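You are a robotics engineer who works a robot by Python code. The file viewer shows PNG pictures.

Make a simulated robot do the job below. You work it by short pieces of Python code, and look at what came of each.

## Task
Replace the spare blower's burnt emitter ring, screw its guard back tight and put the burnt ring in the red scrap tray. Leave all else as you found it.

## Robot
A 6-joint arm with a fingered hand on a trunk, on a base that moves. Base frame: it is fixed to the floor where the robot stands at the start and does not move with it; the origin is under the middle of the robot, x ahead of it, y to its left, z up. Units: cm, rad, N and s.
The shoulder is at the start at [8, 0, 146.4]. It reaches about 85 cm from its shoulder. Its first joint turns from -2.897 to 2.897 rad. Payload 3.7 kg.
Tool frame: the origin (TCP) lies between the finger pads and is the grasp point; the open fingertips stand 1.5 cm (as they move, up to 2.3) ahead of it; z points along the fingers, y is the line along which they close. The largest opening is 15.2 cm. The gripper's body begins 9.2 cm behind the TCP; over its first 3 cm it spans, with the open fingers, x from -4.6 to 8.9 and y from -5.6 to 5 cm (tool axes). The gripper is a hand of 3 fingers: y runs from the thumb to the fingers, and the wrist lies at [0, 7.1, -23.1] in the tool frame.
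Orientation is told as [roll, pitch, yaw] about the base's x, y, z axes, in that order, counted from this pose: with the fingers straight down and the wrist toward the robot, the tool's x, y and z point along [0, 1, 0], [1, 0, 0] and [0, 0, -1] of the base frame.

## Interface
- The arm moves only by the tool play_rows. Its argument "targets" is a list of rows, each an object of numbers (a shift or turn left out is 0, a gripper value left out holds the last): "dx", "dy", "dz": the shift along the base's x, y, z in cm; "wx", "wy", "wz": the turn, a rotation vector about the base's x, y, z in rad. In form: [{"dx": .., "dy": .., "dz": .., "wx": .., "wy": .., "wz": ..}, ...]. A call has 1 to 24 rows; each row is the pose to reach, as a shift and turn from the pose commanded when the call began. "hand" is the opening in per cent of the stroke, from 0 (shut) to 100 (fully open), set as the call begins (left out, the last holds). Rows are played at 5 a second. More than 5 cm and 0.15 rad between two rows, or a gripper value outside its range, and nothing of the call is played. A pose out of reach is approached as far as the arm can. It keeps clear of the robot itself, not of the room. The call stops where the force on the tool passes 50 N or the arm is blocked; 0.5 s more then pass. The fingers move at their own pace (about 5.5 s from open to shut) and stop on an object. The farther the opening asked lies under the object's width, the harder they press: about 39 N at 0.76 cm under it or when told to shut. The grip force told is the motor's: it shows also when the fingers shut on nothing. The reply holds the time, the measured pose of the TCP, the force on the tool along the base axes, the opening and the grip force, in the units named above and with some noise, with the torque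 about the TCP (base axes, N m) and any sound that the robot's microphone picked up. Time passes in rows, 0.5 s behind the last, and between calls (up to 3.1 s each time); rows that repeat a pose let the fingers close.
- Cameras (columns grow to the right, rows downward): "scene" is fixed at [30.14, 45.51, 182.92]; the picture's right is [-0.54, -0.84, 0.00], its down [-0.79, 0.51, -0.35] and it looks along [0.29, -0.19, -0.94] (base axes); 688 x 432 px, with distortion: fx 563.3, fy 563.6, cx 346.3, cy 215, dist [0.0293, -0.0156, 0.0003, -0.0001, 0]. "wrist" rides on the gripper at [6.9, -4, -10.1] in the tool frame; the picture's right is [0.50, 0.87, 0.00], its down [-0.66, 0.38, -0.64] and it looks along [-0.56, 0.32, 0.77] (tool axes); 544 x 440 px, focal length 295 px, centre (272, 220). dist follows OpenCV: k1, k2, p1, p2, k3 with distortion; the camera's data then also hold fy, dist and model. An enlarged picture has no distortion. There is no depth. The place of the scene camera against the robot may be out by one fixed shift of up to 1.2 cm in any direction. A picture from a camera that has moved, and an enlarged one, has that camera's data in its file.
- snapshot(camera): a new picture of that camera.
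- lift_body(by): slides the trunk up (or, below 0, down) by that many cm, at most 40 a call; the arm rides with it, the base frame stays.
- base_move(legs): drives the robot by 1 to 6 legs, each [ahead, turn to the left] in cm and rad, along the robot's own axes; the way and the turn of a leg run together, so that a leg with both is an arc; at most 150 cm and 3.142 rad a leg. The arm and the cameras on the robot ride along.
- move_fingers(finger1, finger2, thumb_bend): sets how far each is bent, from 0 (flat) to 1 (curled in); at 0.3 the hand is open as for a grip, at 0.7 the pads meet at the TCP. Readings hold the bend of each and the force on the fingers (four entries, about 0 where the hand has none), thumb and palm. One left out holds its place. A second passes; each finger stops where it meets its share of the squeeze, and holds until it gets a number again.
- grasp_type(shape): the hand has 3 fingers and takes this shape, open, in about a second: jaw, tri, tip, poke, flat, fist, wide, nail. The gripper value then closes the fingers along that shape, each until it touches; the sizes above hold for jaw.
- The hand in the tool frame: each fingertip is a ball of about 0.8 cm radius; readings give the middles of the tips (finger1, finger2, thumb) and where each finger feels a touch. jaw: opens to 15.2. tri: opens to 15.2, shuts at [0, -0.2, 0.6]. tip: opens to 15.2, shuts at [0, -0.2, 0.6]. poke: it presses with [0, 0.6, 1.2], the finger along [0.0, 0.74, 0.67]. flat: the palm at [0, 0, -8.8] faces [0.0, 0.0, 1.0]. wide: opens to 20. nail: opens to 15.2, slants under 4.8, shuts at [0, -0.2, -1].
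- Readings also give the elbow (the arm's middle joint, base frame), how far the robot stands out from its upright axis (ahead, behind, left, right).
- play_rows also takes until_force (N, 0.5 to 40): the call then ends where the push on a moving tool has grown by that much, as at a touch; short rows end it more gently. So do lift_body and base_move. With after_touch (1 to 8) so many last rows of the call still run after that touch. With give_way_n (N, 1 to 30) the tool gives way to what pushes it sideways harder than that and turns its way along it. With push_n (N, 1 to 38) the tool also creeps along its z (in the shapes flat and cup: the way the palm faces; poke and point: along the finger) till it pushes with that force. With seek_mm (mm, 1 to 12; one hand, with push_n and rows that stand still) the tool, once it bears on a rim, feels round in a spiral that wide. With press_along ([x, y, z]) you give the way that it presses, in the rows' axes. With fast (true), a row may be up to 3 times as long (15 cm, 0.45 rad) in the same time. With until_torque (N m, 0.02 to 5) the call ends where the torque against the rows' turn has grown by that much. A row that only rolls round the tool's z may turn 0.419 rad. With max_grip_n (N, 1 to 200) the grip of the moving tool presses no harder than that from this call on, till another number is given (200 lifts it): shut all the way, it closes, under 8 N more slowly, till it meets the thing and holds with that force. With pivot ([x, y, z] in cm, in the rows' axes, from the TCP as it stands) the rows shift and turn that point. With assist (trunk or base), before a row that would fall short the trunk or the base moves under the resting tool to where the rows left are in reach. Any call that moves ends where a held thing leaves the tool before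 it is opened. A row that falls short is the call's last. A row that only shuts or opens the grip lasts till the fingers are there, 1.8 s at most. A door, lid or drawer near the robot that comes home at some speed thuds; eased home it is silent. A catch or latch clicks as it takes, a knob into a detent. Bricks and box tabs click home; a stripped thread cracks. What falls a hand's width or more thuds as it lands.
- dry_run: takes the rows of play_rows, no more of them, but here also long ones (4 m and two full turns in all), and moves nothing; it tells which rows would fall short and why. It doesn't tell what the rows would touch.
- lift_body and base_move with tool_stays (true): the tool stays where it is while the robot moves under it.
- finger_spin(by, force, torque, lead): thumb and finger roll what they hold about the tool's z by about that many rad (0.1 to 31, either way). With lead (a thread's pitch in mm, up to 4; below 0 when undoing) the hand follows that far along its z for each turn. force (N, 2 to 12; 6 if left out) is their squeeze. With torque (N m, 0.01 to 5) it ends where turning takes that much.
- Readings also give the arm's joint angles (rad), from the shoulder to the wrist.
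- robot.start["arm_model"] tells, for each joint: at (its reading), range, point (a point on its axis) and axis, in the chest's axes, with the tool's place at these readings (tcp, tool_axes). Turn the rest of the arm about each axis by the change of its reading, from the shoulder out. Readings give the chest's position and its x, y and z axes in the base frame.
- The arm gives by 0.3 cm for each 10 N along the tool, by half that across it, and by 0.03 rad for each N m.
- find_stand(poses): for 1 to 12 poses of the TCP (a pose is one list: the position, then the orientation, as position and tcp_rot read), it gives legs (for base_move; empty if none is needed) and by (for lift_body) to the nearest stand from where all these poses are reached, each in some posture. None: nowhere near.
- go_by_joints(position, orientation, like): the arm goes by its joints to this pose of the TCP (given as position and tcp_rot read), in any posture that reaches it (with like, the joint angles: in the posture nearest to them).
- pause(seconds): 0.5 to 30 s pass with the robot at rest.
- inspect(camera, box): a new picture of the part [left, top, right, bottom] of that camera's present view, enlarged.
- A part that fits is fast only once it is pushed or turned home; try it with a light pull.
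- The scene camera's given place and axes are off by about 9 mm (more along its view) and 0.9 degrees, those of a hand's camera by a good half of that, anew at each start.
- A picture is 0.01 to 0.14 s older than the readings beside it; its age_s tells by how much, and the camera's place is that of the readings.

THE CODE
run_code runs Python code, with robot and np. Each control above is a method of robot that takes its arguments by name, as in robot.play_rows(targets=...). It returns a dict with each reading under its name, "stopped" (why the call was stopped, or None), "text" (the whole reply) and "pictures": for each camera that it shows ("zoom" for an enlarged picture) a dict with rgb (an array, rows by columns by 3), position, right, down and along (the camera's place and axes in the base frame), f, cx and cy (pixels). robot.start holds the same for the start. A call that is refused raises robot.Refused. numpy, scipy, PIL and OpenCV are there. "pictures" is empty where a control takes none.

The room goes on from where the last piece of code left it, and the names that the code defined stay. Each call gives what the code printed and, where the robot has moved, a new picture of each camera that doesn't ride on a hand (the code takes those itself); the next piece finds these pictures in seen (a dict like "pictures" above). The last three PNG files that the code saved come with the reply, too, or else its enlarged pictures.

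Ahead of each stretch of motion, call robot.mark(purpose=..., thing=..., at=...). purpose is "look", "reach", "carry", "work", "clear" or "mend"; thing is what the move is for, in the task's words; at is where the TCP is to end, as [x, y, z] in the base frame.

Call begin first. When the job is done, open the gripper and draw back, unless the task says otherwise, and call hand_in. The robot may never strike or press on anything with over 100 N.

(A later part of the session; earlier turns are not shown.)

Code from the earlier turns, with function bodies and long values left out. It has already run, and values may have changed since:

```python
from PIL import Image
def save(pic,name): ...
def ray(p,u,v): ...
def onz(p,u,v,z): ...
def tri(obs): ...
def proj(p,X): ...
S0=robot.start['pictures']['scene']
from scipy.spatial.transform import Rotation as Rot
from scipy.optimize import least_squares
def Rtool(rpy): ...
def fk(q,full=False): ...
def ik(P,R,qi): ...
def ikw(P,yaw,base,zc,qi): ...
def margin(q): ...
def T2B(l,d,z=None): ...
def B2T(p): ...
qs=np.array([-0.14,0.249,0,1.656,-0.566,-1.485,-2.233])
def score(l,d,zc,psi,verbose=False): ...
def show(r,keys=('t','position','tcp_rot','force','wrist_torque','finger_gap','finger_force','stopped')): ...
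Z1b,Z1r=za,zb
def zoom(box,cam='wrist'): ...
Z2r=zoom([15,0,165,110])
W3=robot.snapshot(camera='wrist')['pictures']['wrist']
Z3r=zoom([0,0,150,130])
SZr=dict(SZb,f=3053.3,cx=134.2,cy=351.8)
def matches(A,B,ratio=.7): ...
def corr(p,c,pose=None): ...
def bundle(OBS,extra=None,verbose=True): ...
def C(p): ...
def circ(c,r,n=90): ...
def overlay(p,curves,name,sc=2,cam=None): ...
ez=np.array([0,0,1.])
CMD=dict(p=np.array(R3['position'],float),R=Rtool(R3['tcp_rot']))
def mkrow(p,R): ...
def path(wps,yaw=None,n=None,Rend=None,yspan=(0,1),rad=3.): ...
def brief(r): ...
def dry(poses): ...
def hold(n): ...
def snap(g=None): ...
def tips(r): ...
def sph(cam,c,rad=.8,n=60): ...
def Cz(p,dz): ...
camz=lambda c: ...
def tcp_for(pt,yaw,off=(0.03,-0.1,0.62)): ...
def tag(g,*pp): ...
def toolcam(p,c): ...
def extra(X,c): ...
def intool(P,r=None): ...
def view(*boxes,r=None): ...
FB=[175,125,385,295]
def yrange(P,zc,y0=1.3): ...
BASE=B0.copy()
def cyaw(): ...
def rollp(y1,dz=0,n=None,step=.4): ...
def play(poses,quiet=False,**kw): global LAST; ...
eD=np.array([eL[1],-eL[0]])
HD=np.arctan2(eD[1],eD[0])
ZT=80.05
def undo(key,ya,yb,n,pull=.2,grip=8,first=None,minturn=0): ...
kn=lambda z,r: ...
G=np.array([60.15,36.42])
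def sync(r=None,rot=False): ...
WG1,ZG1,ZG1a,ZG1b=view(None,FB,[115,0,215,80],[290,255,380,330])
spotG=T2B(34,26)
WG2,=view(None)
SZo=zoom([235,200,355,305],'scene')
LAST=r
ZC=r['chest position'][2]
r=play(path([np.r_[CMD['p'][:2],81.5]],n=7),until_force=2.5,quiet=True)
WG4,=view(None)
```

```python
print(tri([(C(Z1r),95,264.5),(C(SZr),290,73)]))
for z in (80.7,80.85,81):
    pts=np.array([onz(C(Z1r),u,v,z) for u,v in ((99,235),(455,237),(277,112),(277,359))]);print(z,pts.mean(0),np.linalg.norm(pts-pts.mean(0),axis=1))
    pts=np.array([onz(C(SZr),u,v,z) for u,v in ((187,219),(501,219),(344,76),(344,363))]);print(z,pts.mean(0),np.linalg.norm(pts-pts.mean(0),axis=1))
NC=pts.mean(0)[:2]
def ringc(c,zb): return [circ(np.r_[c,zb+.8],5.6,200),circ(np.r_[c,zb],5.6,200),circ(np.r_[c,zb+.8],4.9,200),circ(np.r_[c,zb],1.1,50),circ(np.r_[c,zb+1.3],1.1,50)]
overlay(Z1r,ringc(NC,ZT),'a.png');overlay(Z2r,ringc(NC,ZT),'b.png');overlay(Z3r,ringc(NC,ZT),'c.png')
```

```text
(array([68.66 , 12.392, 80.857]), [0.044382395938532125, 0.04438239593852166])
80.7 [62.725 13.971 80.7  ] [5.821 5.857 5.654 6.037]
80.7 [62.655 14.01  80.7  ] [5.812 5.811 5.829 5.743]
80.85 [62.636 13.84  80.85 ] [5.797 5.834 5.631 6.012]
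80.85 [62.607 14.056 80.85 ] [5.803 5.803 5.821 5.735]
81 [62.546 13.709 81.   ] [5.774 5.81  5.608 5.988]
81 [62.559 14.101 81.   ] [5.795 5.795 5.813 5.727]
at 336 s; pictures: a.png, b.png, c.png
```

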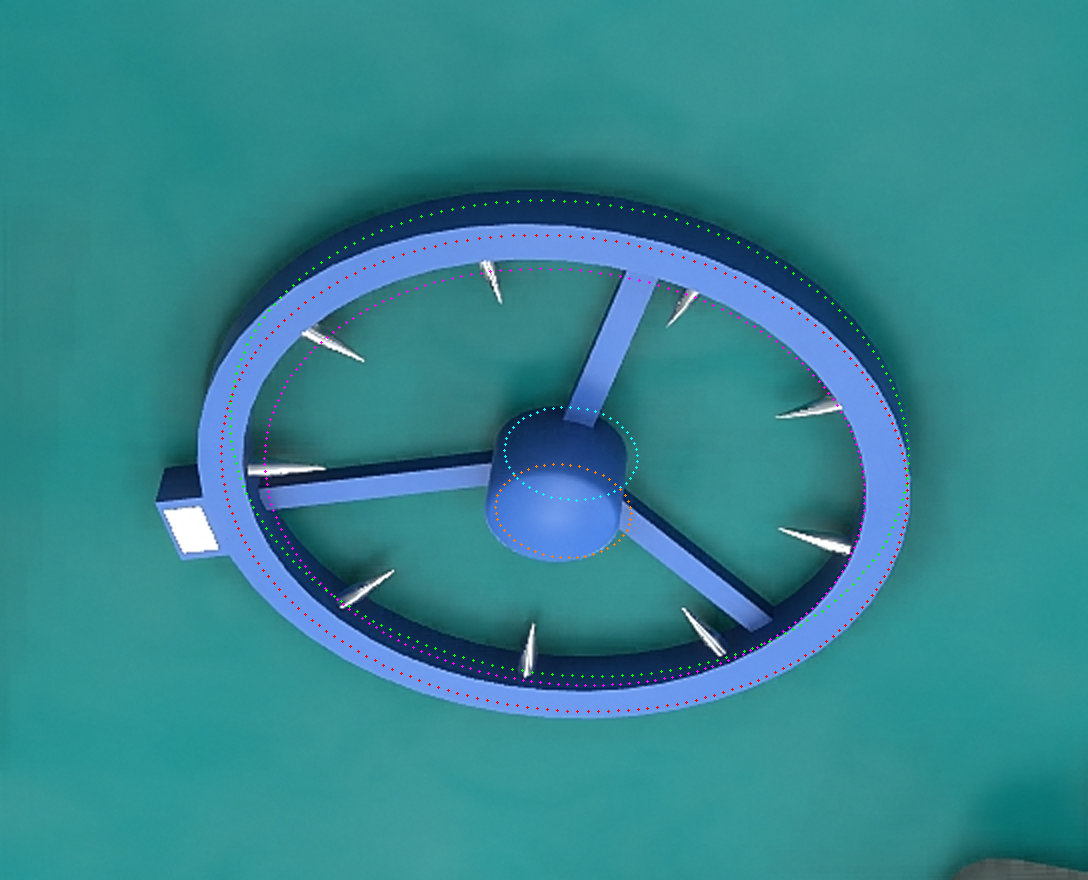

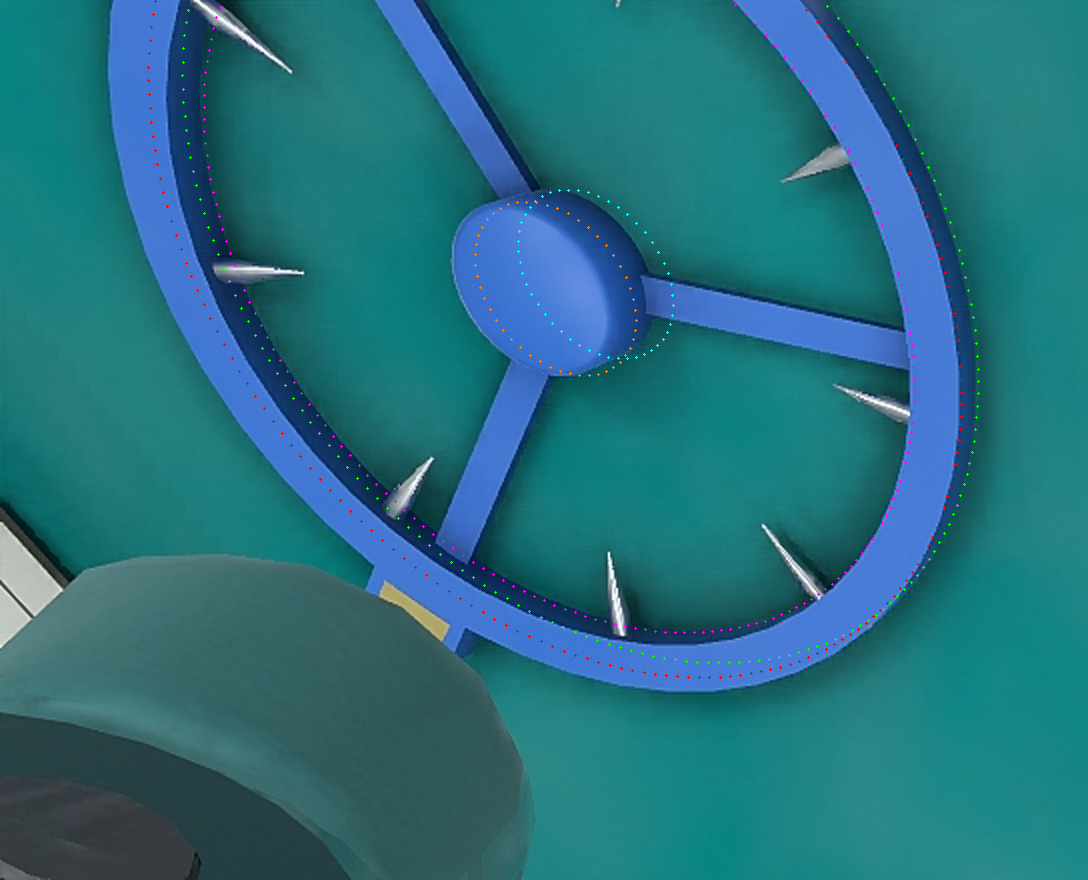

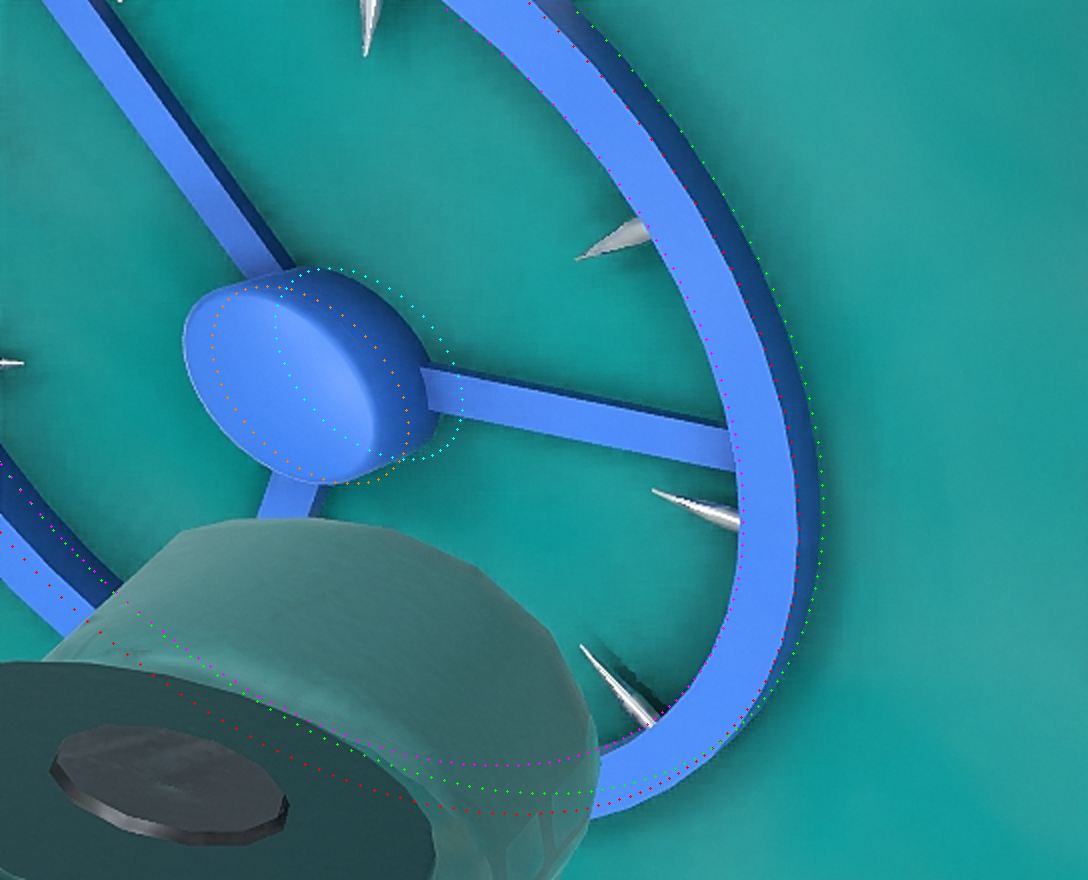

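```python
CMDG2=CMD['p'].copy()
robot.mark(purpose='clear',thing='guard',at=[*map(float,CMD['p'][:2]),92])
r=play(hold(1),hand=27,quiet=True)
WG5,=view(None)
robot.mark(purpose='reach',thing='burnt emitter ring',at=[*map(float,G),87])
pp=path([np.r_[CMD['p'][:2],92.5],np.r_[G,92.5],np.r_[G,89.8]],yaw=1.381,n=16,rad=4);dry(pp)
r=play(pp,quiet=True)
WB0,ZB0,ZB0t=view(None,FB,[115,70,225,180]);save(WB0,'w.png');save(ZB0t,'b.png')
def ringc(c,zb): return [circ(np.r_[c,zb+.8],5.8,200),circ(np.r_[c,zb],5.8,200),circ(np.r_[c,zb+.8],5.0,200),circ(np.r_[c,zb],1.1,50),circ(np.r_[c,zb+1.3],1.1,50)]
ZB1,=view([125,0,435,270]);overlay(ZB1,ringc(G,85.3),'a.png')
```

```text
336.8 [76.09, 30.48, 81.93] [-0.004, -0.002, 1.449] F [-0.08, -0.05, 0.27] Tz -0.02 gap 4.24 ff [0.1, 0.0, 0.1] zc 137.44  
every row is in reach
fingertips at the last pose, as now bent (base frame): [[57.8, 38.3, 89.2], [62.7, 37.4, 89.2], [59.5, 33.7, 89.3]]
340.2 [60.13, 36.5, 89.81] [-0.001, -0.001, 1.384] F [-0.4, 0.5, 0.2] Tz 0.03 gap 4.07 ff [0.0, 0.0, 0.0] zc 137.44
at 340 s; pictures: scene, w.png, b.png, a.png
```

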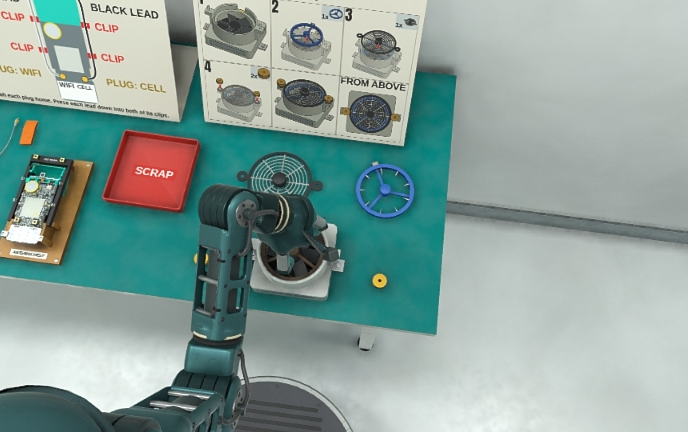

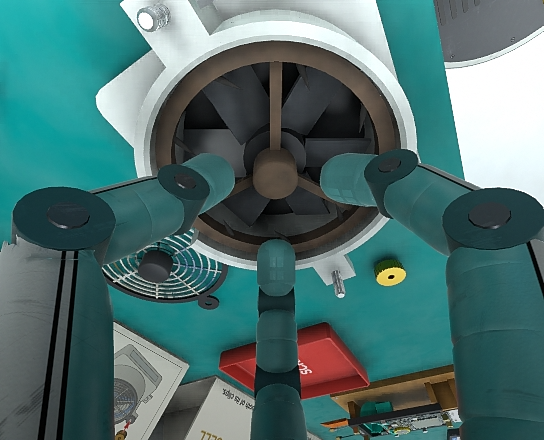

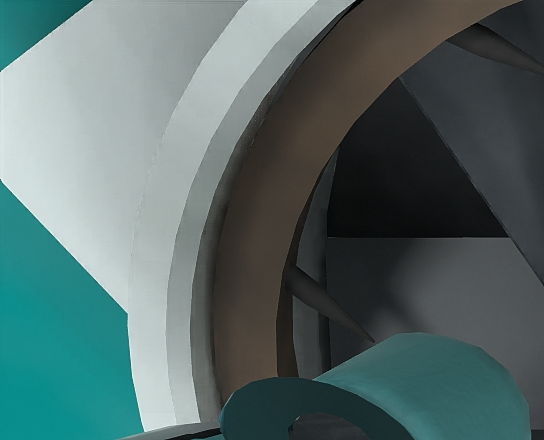

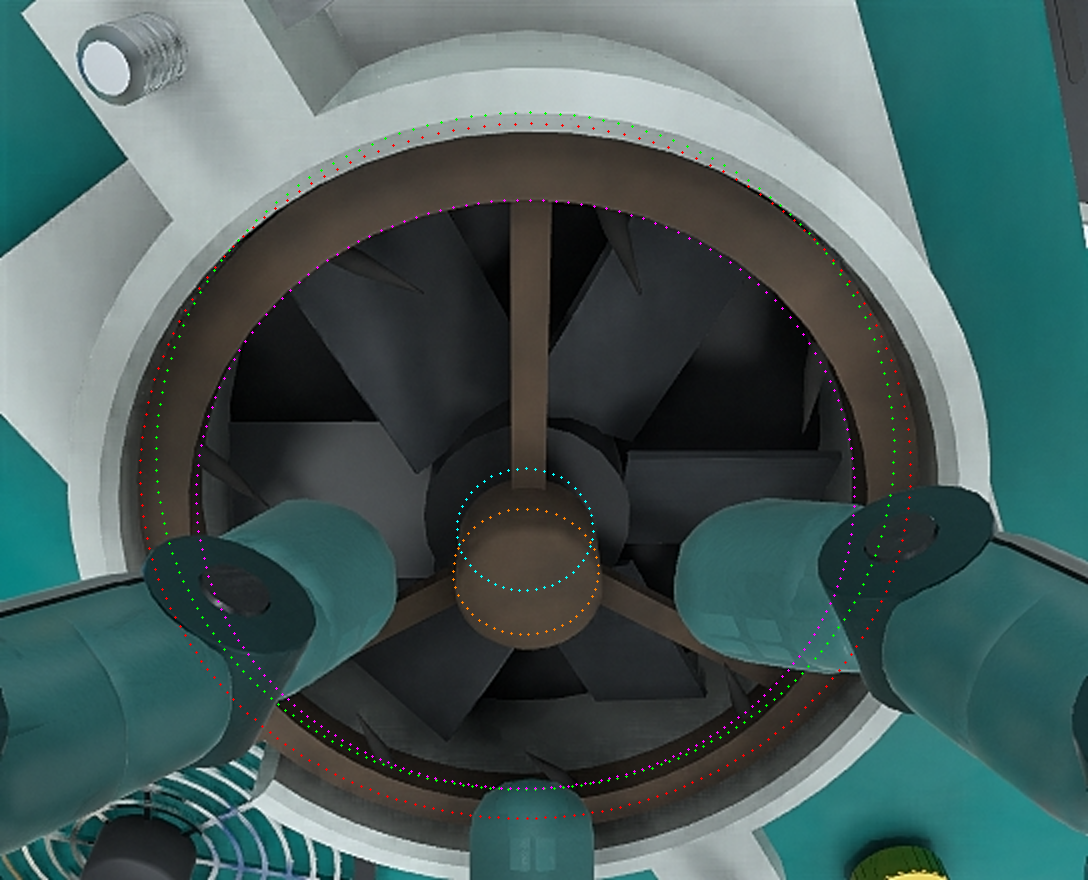

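```python
def fitc(p,uv,rad=None,z=None,x0=None):
    c=C(p)
    def f(x):
        zz=x[2] if z is None else z;rr=rad if z is None else x[2]
        return [np.linalg.norm(onz(c,u,v,zz)[:2]-x[:2])-rr for u,v in uv]
    s=least_squares(f,x0);return s.x,np.abs(s.fun).max()
print(fitc(ZB1,np.array([(530,202),(190,500),(865,490),(290,288),(740,270),(400,763),(660,758)])/2,rad=5.0,x0=[60,36,86]))
print(fitc(ZB1,np.array([(530,68),(68,490),(990,470),(400,868),(800,795)])/2,z=87.05,x0=[60,36,6.5]))
print(onz(C(ZB1),53,33,88.72),onz(C(WB0),340,295,88.72))
a=onz(C(ZB1),265.5,101.5,85.8);b=onz(C(ZB1),264.5,243,85.8);print('spoke',np.arctan2(*(a-b)[1::-1])+2*np.pi/3,HD)
```

```text
(array([60.1  , 36.421, 86.099]), np.float64(0.1264510176606013))
(array([60.194, 36.437,  6.507]), np.float64(0.07413523941930933))
[55.17  30.603 88.72 ] [65.29  42.331 88.72 ]
spoke -0.708522468389118 -0.7130873277644221
at 340 s; pictures: none, as the robot has not moved
```

```python
r=play(path([[60.17,36.45,86.98]],n=6),until_force=3,quiet=True)
r=play(hold(2),hand=0,max_grip_n=8);RB1=r;CMDB=CMD['p'].copy()
WB1,ZB2=view(None,[110,0,450,300]);save(ZB2,'a.png')
```

```text
341.9 [60.14, 36.53, 86.99] [-0.001, -0.001, 1.384] F [-1.3, -0.8, -1.2] Tz -0.02 gap 4.07 ff [0.0, 0.0, 0.1] zc 137.44  
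t: 343.6 | position: [60.14, 36.53, 86.98] | tcp_rot: [-0.001, -0.001, 1.384] | force: [0.4, 0.0, 0.3] | mean force: [0.16, -0.11, 0.13] | wrist_torque: [0.01, -0.01, 0.0] | finger_gap: 1.46 | finger_force: 5.9 | bend: [0.65, 0.65, 0.67] | finger forces: [4.5, 6.0, 0.1, 0.0, 6.1, 0.0] | fingertips: [[1.6, 0.95, 0.64], [-1.54, 0.93, 0.67], [0.06, -1.54, 0.73]] | touch: [[1.03, 0.62, 0.58], [-0.88, 0.5, 0.75], [-0.01, -0.88, 0.73]] | joint angles: [-0.003, 0.094, 0.0, 1.852, -0.593, -1.56, -2.192] | joints allow a turn about the tool's z of: [0.698, -0.698] | chest position: [30.37, 69.26, 137.44] | STOP: None
at 344 s; pictures: scene, a.png
```

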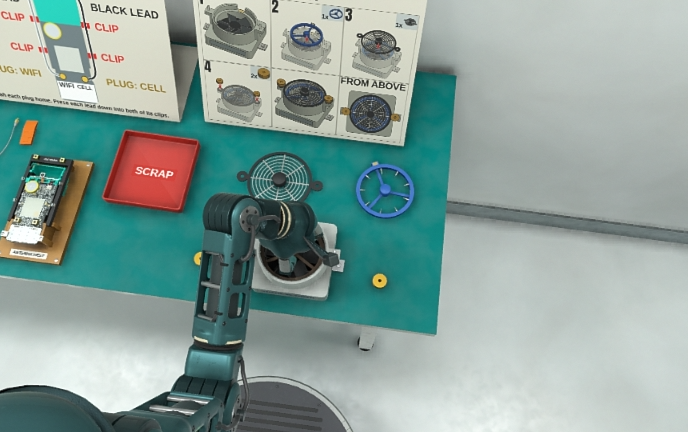

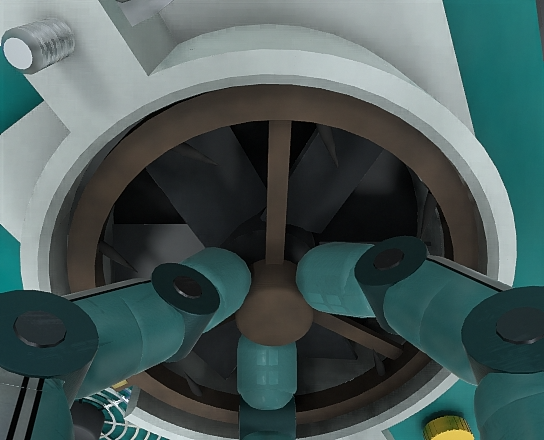

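```python
print(tri([(C(S0),182,212),(C(W3),307,284)]),tri([(C(S0),200,139),(C(W3),220,307)]))
tc=np.array([onz(C(S0),u,v,82.3) for u,v in ((102,198),(182,212),(200,139),(124,129))]);TRAY=tc.mean(0)[:2];print(tc,TRAY,[B2T(t) for t in tc])
for y in (2.1,2.3,2.45):
    for z in (81.8,92):print(y,z,*ikw(np.r_[TRAY,z],y,BASE,ZC,qs))
robot.mark(purpose='carry',thing='burnt emitter ring',at=[*map(float,TRAY),82])
r=play(path([CMD['p']+ez*2.5],n=6),until_force=4,quiet=True)
ZB3,=view([110,0,450,300]);save(ZB3,'a.png')
pp=path([np.r_[CMD['p'][:2],93],np.r_[TRAY,93],np.r_[TRAY,86]],yaw=2.3,n=22,rad=3);dry(pp)
```

```text
(array([80.714, 50.298, 80.094]), [0.0669185591662632, 0.0669185591662616]) (array([93.345, 39.952, 79.744]), [0.3491575777449596, 0.3491575777449735])
[[ 90.703  61.828  82.3  ]
 [ 79.685  50.158  82.3  ]
 [ 91.994  39.793  82.3  ]
 [102.385  51.729  82.3  ]] [91.192 50.877] [array([67.198, 16.656]), array([51.165, 15.958]), array([51.377, 32.047]), array([67.202, 32.099])]
2.1 81.8 [-0.558  0.904  0.     0.235 -0.763 -0.815 -1.793] 0.28512533798649564
2.1 92 [-0.559  0.724  0.     1.013 -0.55  -1.301 -2.21 ] 2.666889745389986e-14
2.3 81.8 [-0.54   0.782  0.     0.498 -0.601 -0.799 -2.139] 4.781060541013579e-14
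2.3 92 [-0.54   0.684  0.     1.091 -0.444 -1.231 -2.427] 5.213829596332608e-12
2.45 81.8 [-0.522  0.731  0.     0.605 -0.476 -0.763 -2.377] 1.550755269402237e-13
2.45 92 [-0.522  0.661  0.     1.134 -0.348 -1.186 -2.597] 1.4027121350761163e-12
345.3 [60.11, 36.45, 89.43] [-0.001, -0.001, 1.384] F [0.1, 0.2, 0.0] Tz -0.02 gap 1.54 ff [4.9, 6.2, 6.0] zc 137.44  
every row is in reach
fingertips at the last pose, as now bent (base frame): [[89.3, 50.5, 85.4], [91.6, 52.6, 85.3], [92.1, 49.8, 85.3]]
at 345 s; pictures: scene, a.png
```

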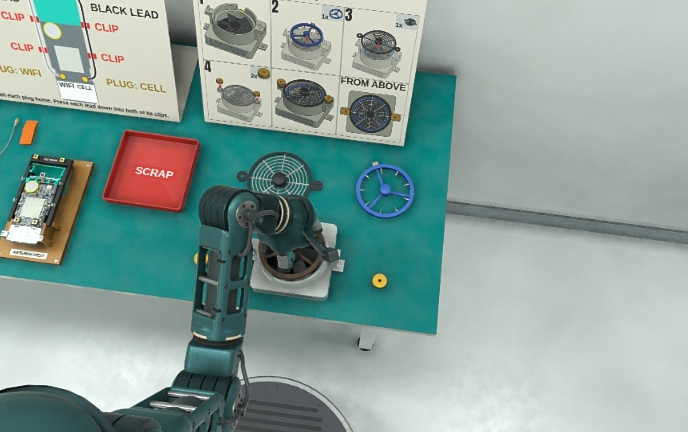

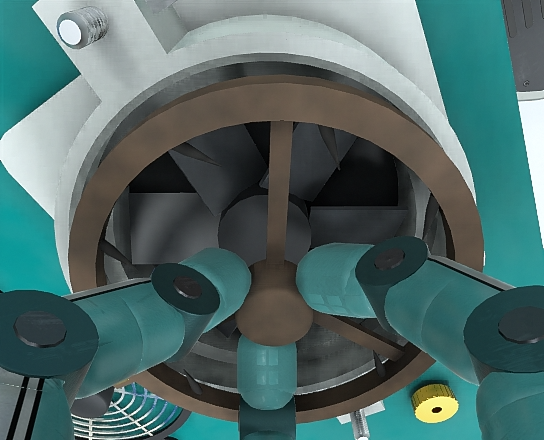

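```python
TR=TRAY-0.5*eD
r=play(path([np.r_[CMD['p'][:2],93],np.r_[TR,93],np.r_[TR,85.5]],yaw=2.38,n=21,rad=4),quiet=True)
WT,=view(None);overlay(WT,[circ(np.r_[TR,80.4],5.8,150),tc],'a.png')
```

```text
349.9 [90.73, 51.28, 85.44] [-0.002, -0.004, 2.38] F [0.1, 0.0, -0.9] Tz 0.0 gap 1.53 ff [4.8, 6.7, 6.4] zc 137.44
at 350 s; pictures: scene, a.png
```

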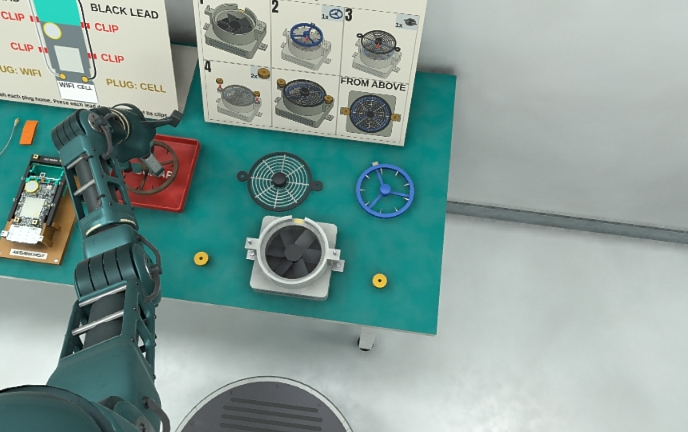

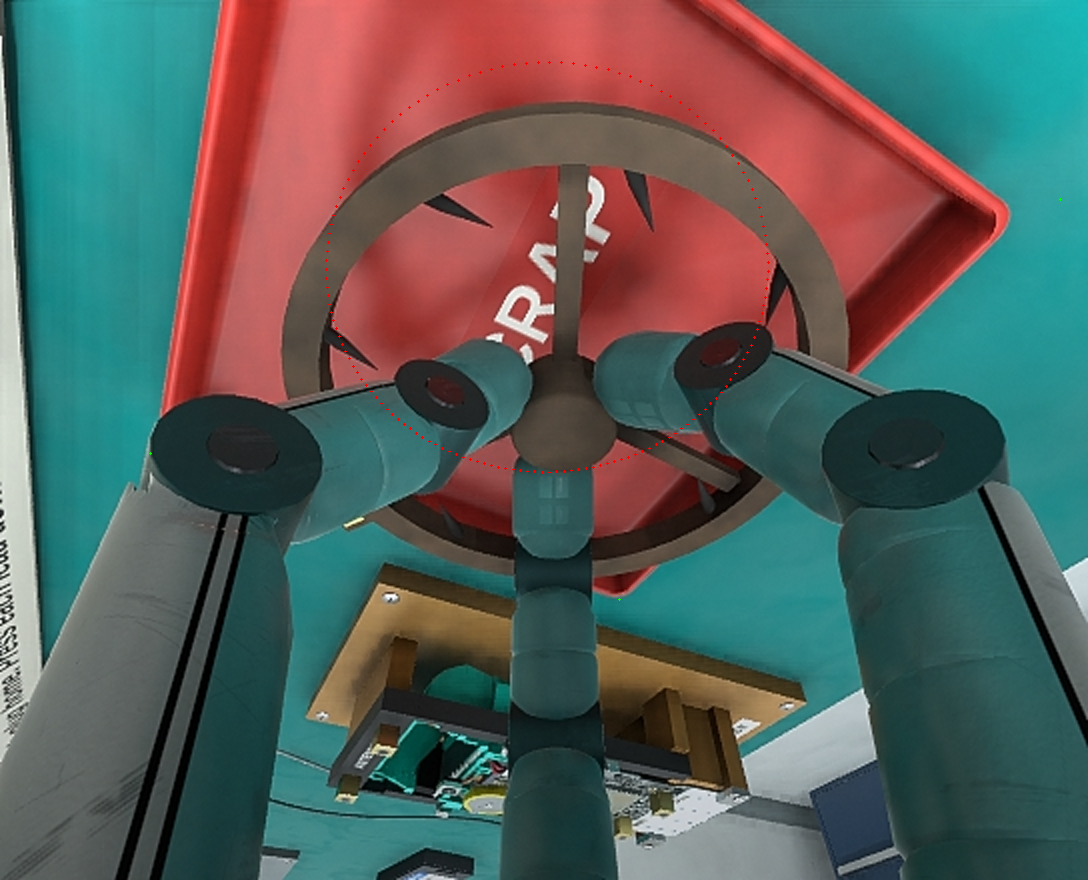

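```python
SZe=zoom([235,200,355,305],'scene');SZe['g']='S';save(SZe,'a.png')
pp=path([np.r_[TR,81.6]],n=9);dry(pp)
r=play(pp,until_force=2.5,quiet=True)
WT,=view(None);save(WT,'w.png')
```

```text
every row is in reach
fingertips at the last pose, as now bent (base frame): [[88.9, 50.7, 81.0], [91.1, 53.0, 80.9], [91.8, 50.2, 81.0]]
352.4 [90.9, 51.2, 82.02] [-0.002, -0.004, 2.38] F [0.2, -0.3, -0.6] Tz -0.04 gap 1.57 ff [5.5, 8.3, 6.7] zc 137.44 stopped in row 9: the force on the tool changed by as much as was asked; the commanded pose now lies on the row's line, as far along as the tool got {'stopped in row 9': "the force on the tool changed by as much as was asked; the commanded pose now lies on the row's line, as far along as the tool got"}
at 352 s; pictures: scene, a.png, w.png
```

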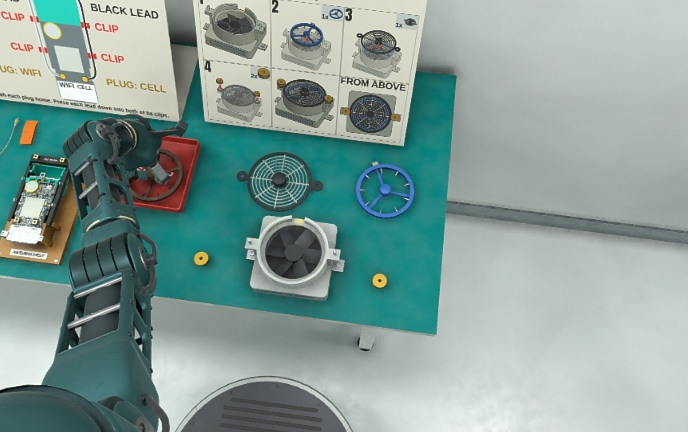

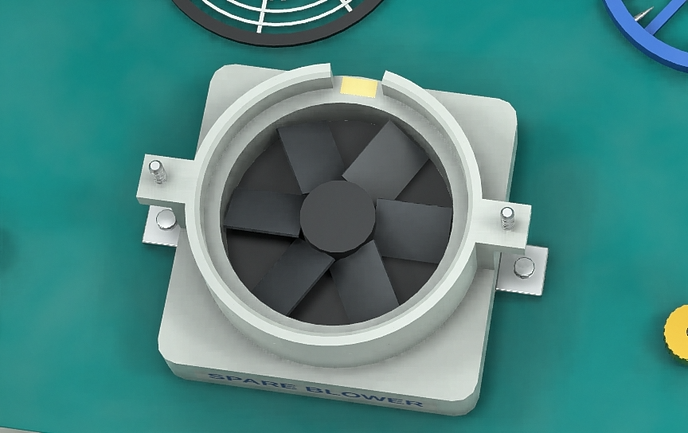

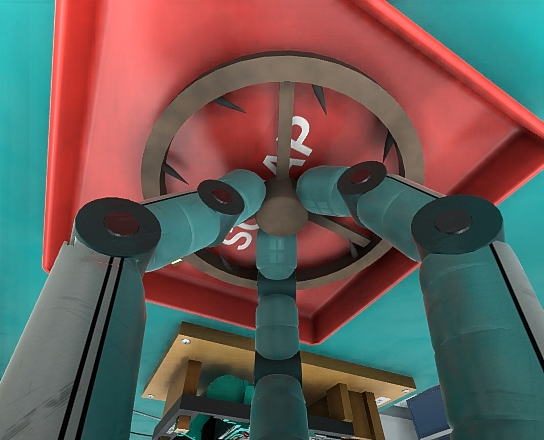

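```python
NC=np.array([62.68,13.85])
robot.mark(purpose='clear',thing='burnt emitter ring',at=[*map(float,TR),88])
r=play(hold(1),hand=25,quiet=True)
robot.mark(purpose='reach',thing='new emitter ring',at=[*map(float,NC),81.7])
pp=path([np.r_[CMD['p'][:2],88.5],np.r_[NC,88.5],np.r_[NC,84.3]],yaw=1.83,n=24,rad=5);dry(pp)
r=play(pp,quiet=True)
WN0,ZN0=view(None,[110,0,450,300]);overlay(ZN0,ringc(NC,ZT),'a.png')
```

```text
353.9 [90.87, 51.21, 82.02] [-0.002, -0.004, 2.38] F [-0.09, -0.1, 0.43] Tz 0.01 gap 3.98 ff [0.1, 0.1, 0.1] zc 137.44  
every row is in reach
fingertips at the last pose, as now bent (base frame): [[59.8, 14.6, 83.7], [64.4, 15.9, 83.7], [63.2, 11.2, 83.7]]
359.1 [62.55, 13.91, 84.27] [0.003, -0.002, 1.835] F [-0.3, 0.2, -0.1] Tz 0.02 gap 3.95 ff [0.1, 0.0, 0.1] zc 137.44
at 359 s; pictures: scene, a.png
```

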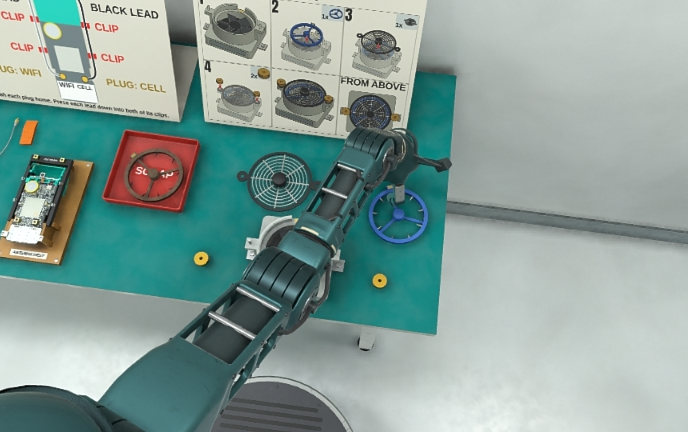

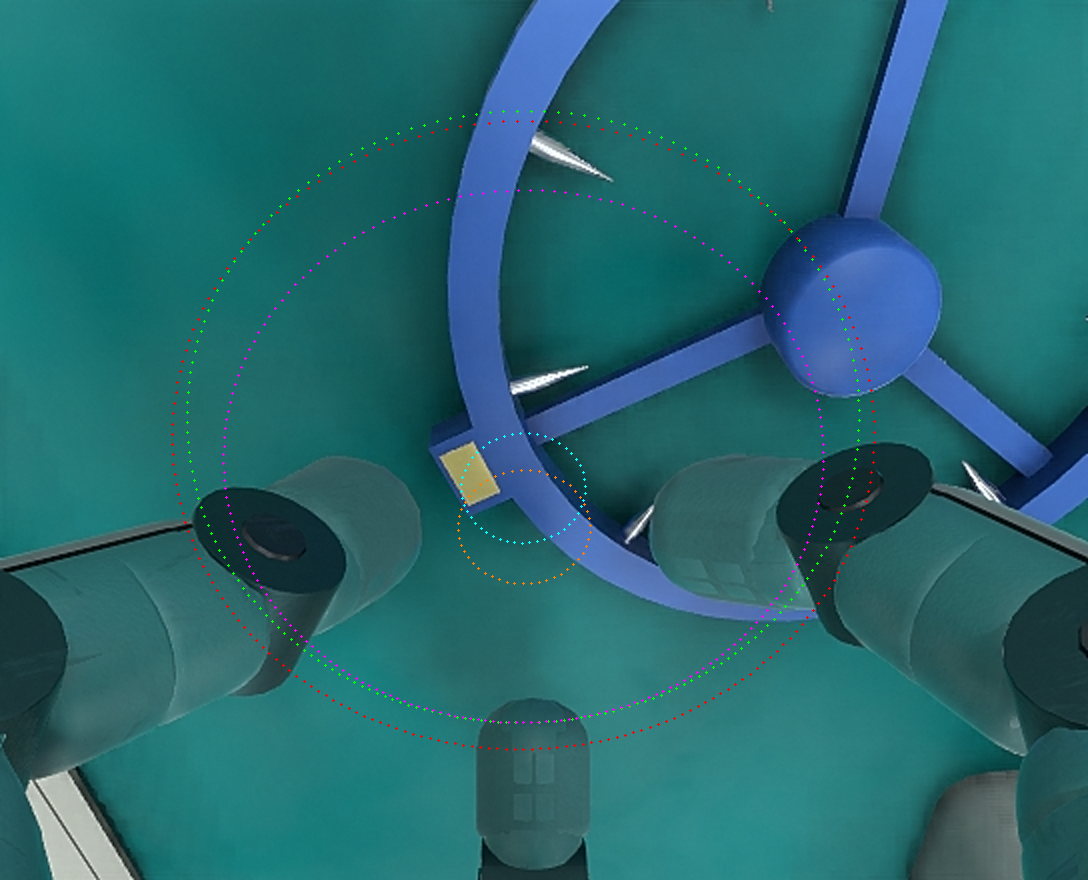

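```python
print(LAST['text'])
SZn=zoom([350,170,450,255],'scene');SZn['g']='S'
x,e=fitc(ZN0,np.array([(618,0),(545,105),(500,270),(520,400),(600,520),(760,598)])/2,z=80.85,x0=[57,14,5]);print(x,e)
x2,e=fitc(ZN0,np.array([(533,0),(480,120),(448,280),(467,410),(560,550),(660,602),(780,620)])/2,z=80.85,x0=[57,14,5]);print(x2,e)
tab=onz(C(ZN0),235,237,80.85);print(tab)
ZN1,=view([220,0,520,240]);overlay(ZN1,ringc(x2[:2],ZT),'a.png');save(SZn,'b.png')
```

```text
t: 359.1
position: [62.55, 13.91, 84.27]
tcp_rot: [0.003, -0.002, 1.835]
force: [-0.3, 0.2, -0.1]
wrist_torque: [-0.02, -0.03, 0.02]
finger_gap: 3.95
finger_force: 0.0
shape: tip
bend: [0.6, 0.6, 0.59]
finger forces: [0.1, 0.0, 0.1, 0.0, 0.1, 0.1]
fingertips: [[2.44, 1.4, 0.64], [-2.39, 1.3, 0.62], [-0.04, -2.77, 0.57]]
joint angles: [0.363, 0.668, 0.0, 0.831, -0.215, -0.831, -2.808]
elbow: [48.33, 43.14, 112.7]
joints allow a turn about the tool's z of: [0.698, 0.0]
trunk travel left (down, up): [-73.4, 10.6]
robot x, y, heading: [30.09, 69.06, -0.698]
stands out: [66.6, 26.8, 30.4, 32.7]
chest position: [30.36, 69.25, 137.44]
chest axes: [[0.7655, -0.6434, -0.0001], [0.6434, 0.7655, 0.0001], [0.0, -0.0001, 1.0]]
[56.573 14.915  5.361] 0.09497987017560039
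[56.925 14.696  5.787] 0.03410040404017334
[62.771 12.684 80.85 ]
at 359 s; pictures: a.png, b.png
```

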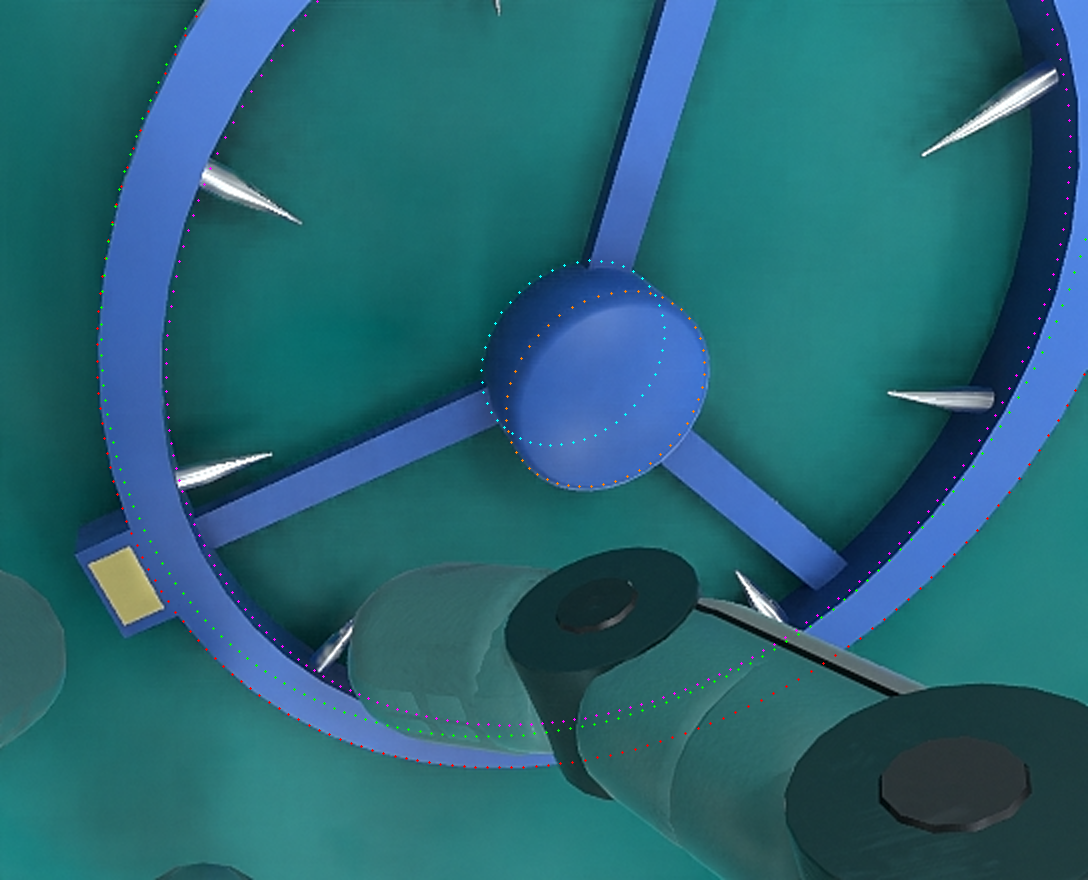

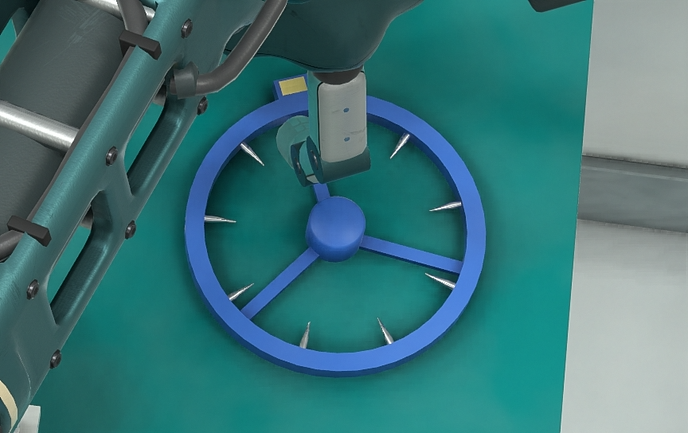

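```python
NC=np.array([56.93,14.70])
robot.mark(purpose='reach',thing='new emitter ring',at=[*map(float,NC),81.7])
pp=path([np.r_[NC,84.3],np.r_[NC,83.5]],yaw=1.763,n=6,rad=1);dry(pp)
r=play(pp,quiet=True)
ZN0,=view([110,0,450,300]);overlay(ZN0,ringc(NC,ZT),'a.png')
```

```text
every row is in reach
fingertips at the last pose, as now bent (base frame): [[54.1, 15.7, 82.9], [58.8, 16.6, 82.9], [57.2, 12.1, 82.9]]
360.8 [56.71, 14.72, 83.41] [0.001, 0.0, 1.768] F [0.2, -0.1, -0.1] Tz -0.02 gap 3.95 ff [0.1, 0.0, 0.0] zc 137.44
at 361 s; pictures: scene, a.png
```

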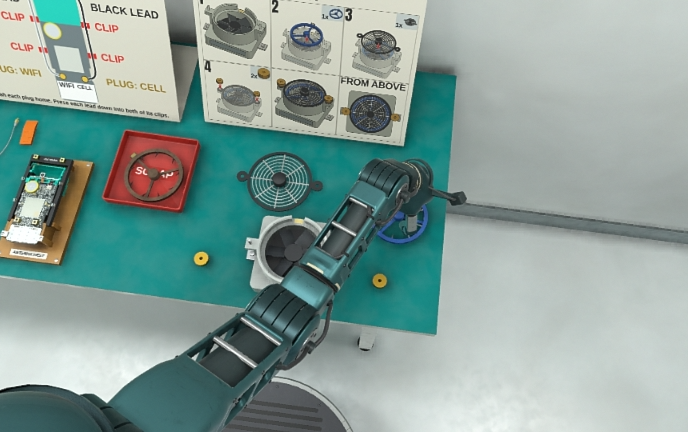

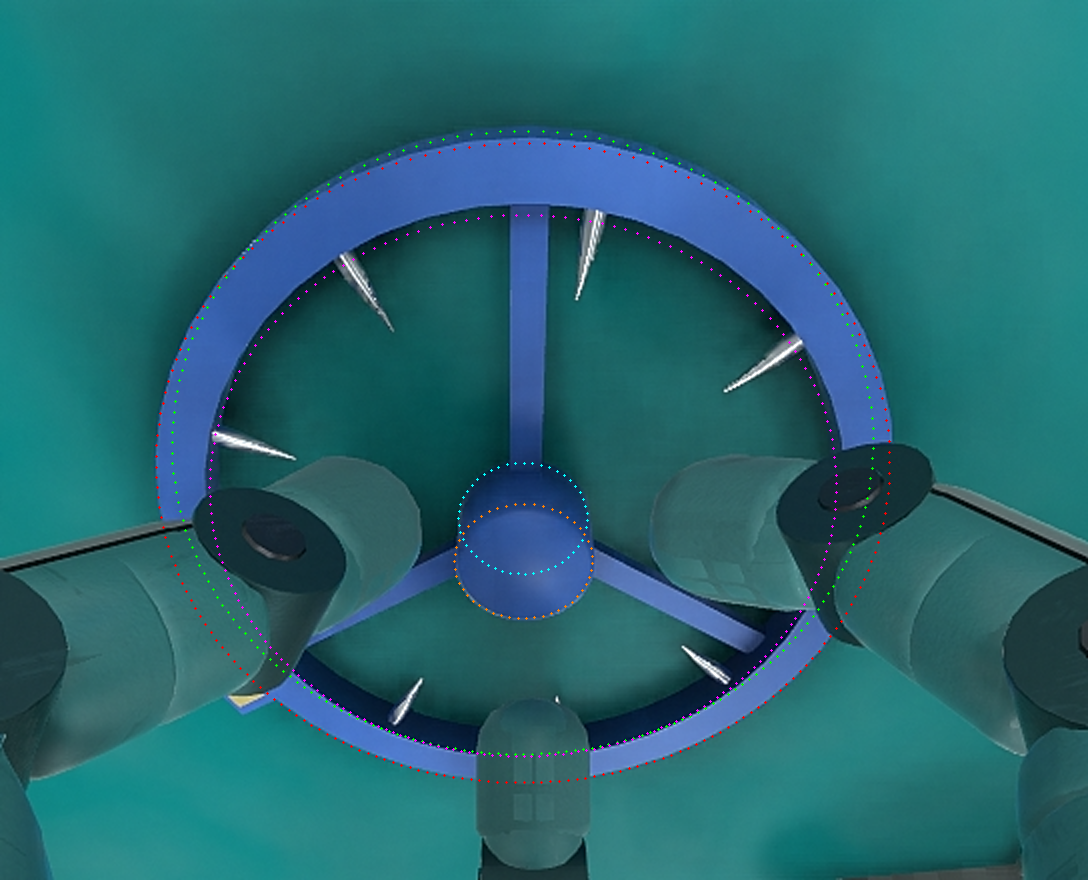

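```python
r=play(path([np.r_[NC+[.08,-.04],81.72]],n=5),until_force=3,quiet=True)
r=play(hold(2),hand=0,max_grip_n=11);RN1=r
ZN2,=view([110,0,450,300])
robot.mark(purpose='carry',thing='new emitter ring',at=[*map(float,G),86.95])
r=play(path([CMD['p']+ez*2.0],n=4),quiet=True)
ZN3,=view([110,0,450,300])
Image.fromarray(np.vstack([np.hstack([z['rgb'] for z in (ZN2,ZN3)]),np.hstack([z['rgb'] for z in (ZB2,ZB3)])]).astype(np.uint8)).save('a.png')
```

```text
362.2 [56.78, 14.72, 81.71] [0.001, 0.0, 1.768] F [0.1, 1.4, 0.8] Tz -0.01 gap 3.95 ff [0.0, 0.0, 0.0] zc 137.44  
t: 363.9 | position: [56.78, 14.71, 81.7] | tcp_rot: [0.001, 0.0, 1.768] | force: [-0.1, 0.2, -0.4] | mean force: [-0.01, -0.12, 0.15] | wrist_torque: [-0.02, 0.0, 0.02] | finger_gap: 1.97 | finger_force: 7.2 | bend: [0.66, 0.65, 0.65] | finger forces: [6.2, 6.1, 0.0, 0.1, 6.3, 0.0] | fingertips: [[1.38, 0.76, 0.64], [-1.57, 0.9, 0.52], [-0.01, -1.59, 0.49]] | touch: [[0.92, 0.6, 0.57], [-1.0, 0.72, 0.49], [0.08, -1.0, 0.58]] | joint angles: [0.454, 0.539, 0.0, 0.969, -0.192, -0.831, -2.841] | joints allow a turn about the tool's z of: [0.873, 0.0] | chest position: [30.36, 69.24, 137.44] | STOP: None
365.0 [56.82, 14.68, 83.57] [0.001, 0.0, 1.768] F [-0.4, -0.3, 0.2] Tz -0.03 gap 1.9 ff [6.2, 5.8, 6.2] zc 137.44
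at 365 s; pictures: scene, a.png
```

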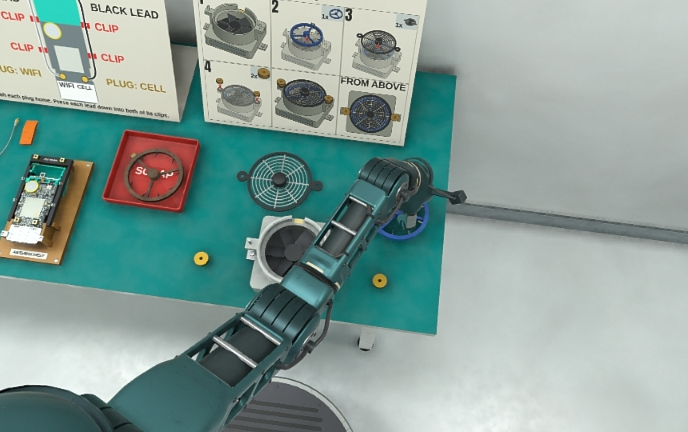

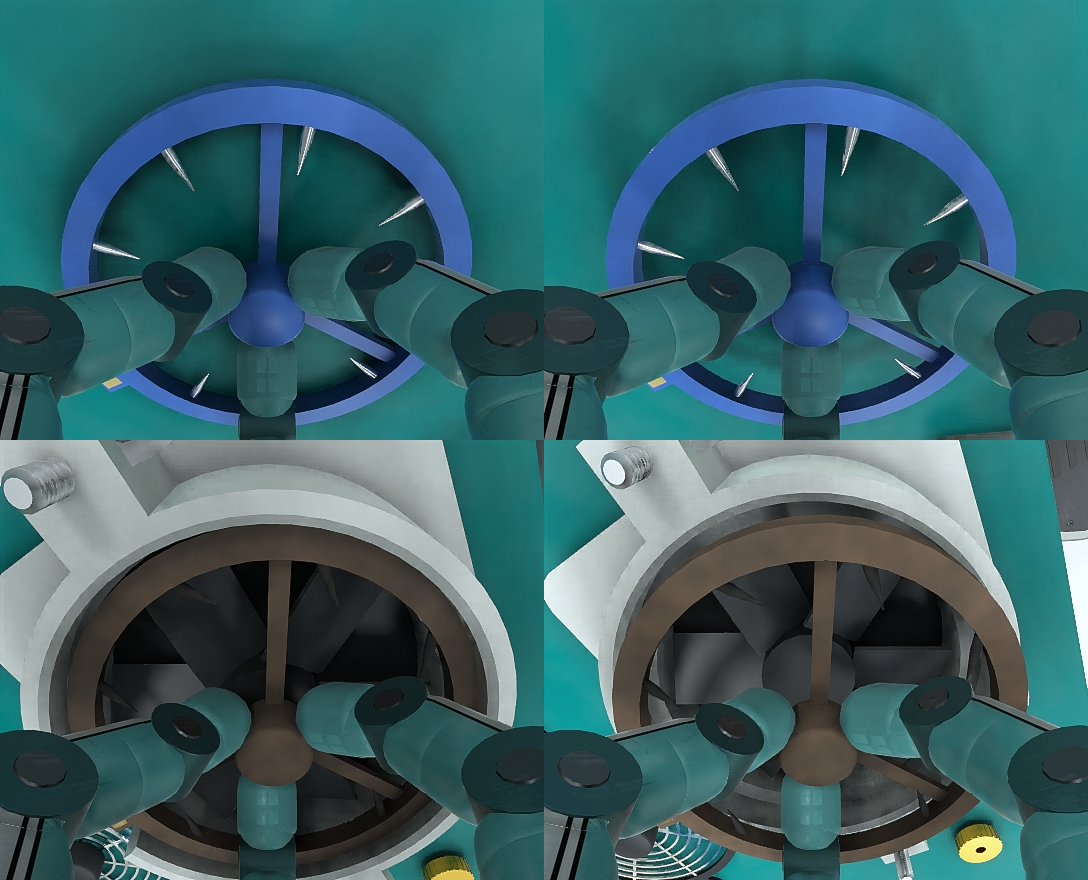

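```python
pp=path([np.r_[CMD['p'][:2],92.5],np.r_[CMDB[:2],92.5],np.r_[CMDB[:2],89.3]],yaw=1.381,n=17,rad=4);dry(pp)
r=play(pp,quiet=True)
ZN4,ZN4t=view([110,0,450,300],[135,215,225,290]);save(ZN4t,'b.png')
overlay(ZN4,[circ(np.r_[60.18,36.46,87.05],6.5,200),circ(np.r_[60.18,36.46,r['position'][2]-.85],5.8,200)],'a.png')
```

```text
every row is in reach
fingertips at the last pose, as now bent (base frame): [[58.7, 37.5, 88.7], [61.7, 37.1, 88.8], [59.7, 34.9, 88.7]]
368.9 [59.94, 36.55, 89.21] [0.006, 0.0, 1.381] F [-0.7, 0.6, 0.5] Tz 0.02 gap 1.91 ff [6.7, 6.7, 6.1] zc 137.44
at 369 s; pictures: scene, b.png, a.png
```

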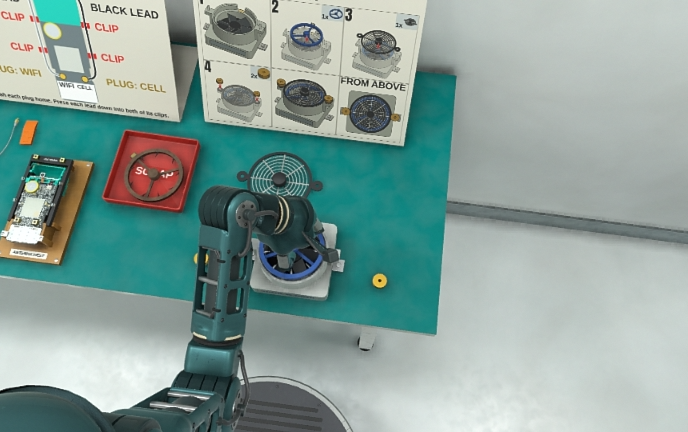

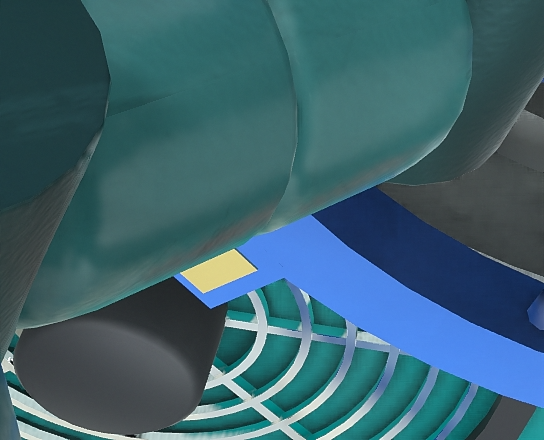

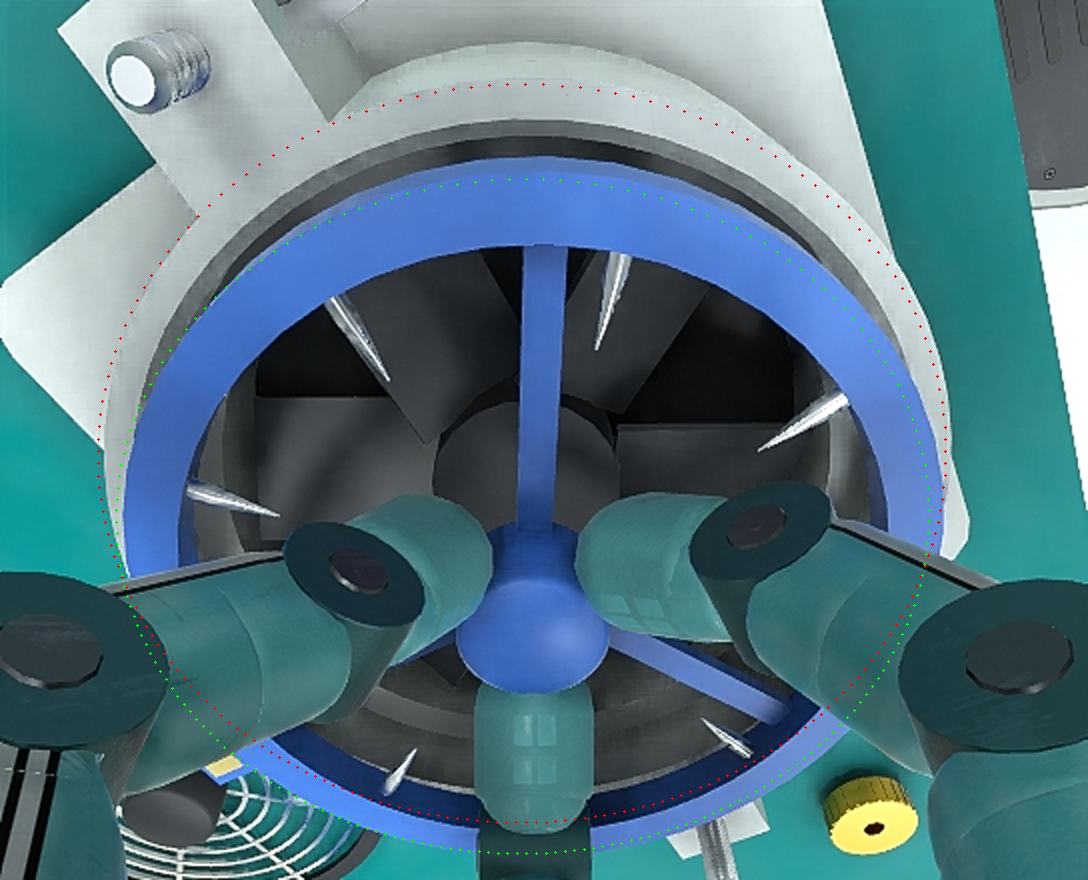

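```python
CMD['R']=Rtool([0.003,0,1.381])
tgt=CMD['p'][:2]+[.07,-.03]
r=play(path([np.r_[tgt,88.9],np.r_[tgt,86.6]],yaw=1.381,n=10,rad=.2),until_force=4,quiet=True)
ZN5,ZN5t=view([110,0,450,300],[135,215,225,290]);save(ZN5t,'b.png')
Image.fromarray(np.hstack([z['rgb'] for z in (ZN5,ZB2)]).astype(np.uint8)).save('a.png')
```

```text
371.4 [60.01, 36.38, 87.01] [-0.002, 0.003, 1.378] F [0.7, -0.5, 0.3] Tz 0.0 gap 1.95 ff [9.2, 8.8, 9.4] zc 137.44 stopped in row 10: the force on the tool changed by as much as was asked; the commanded pose now lies on the row's line, as far along as the tool got {'stopped in row 10': "the force on the tool changed by as much as was asked; the commanded pose now lies on the row's line, as far along as the tool got"}
at 371 s; pictures: scene, b.png, a.png
```

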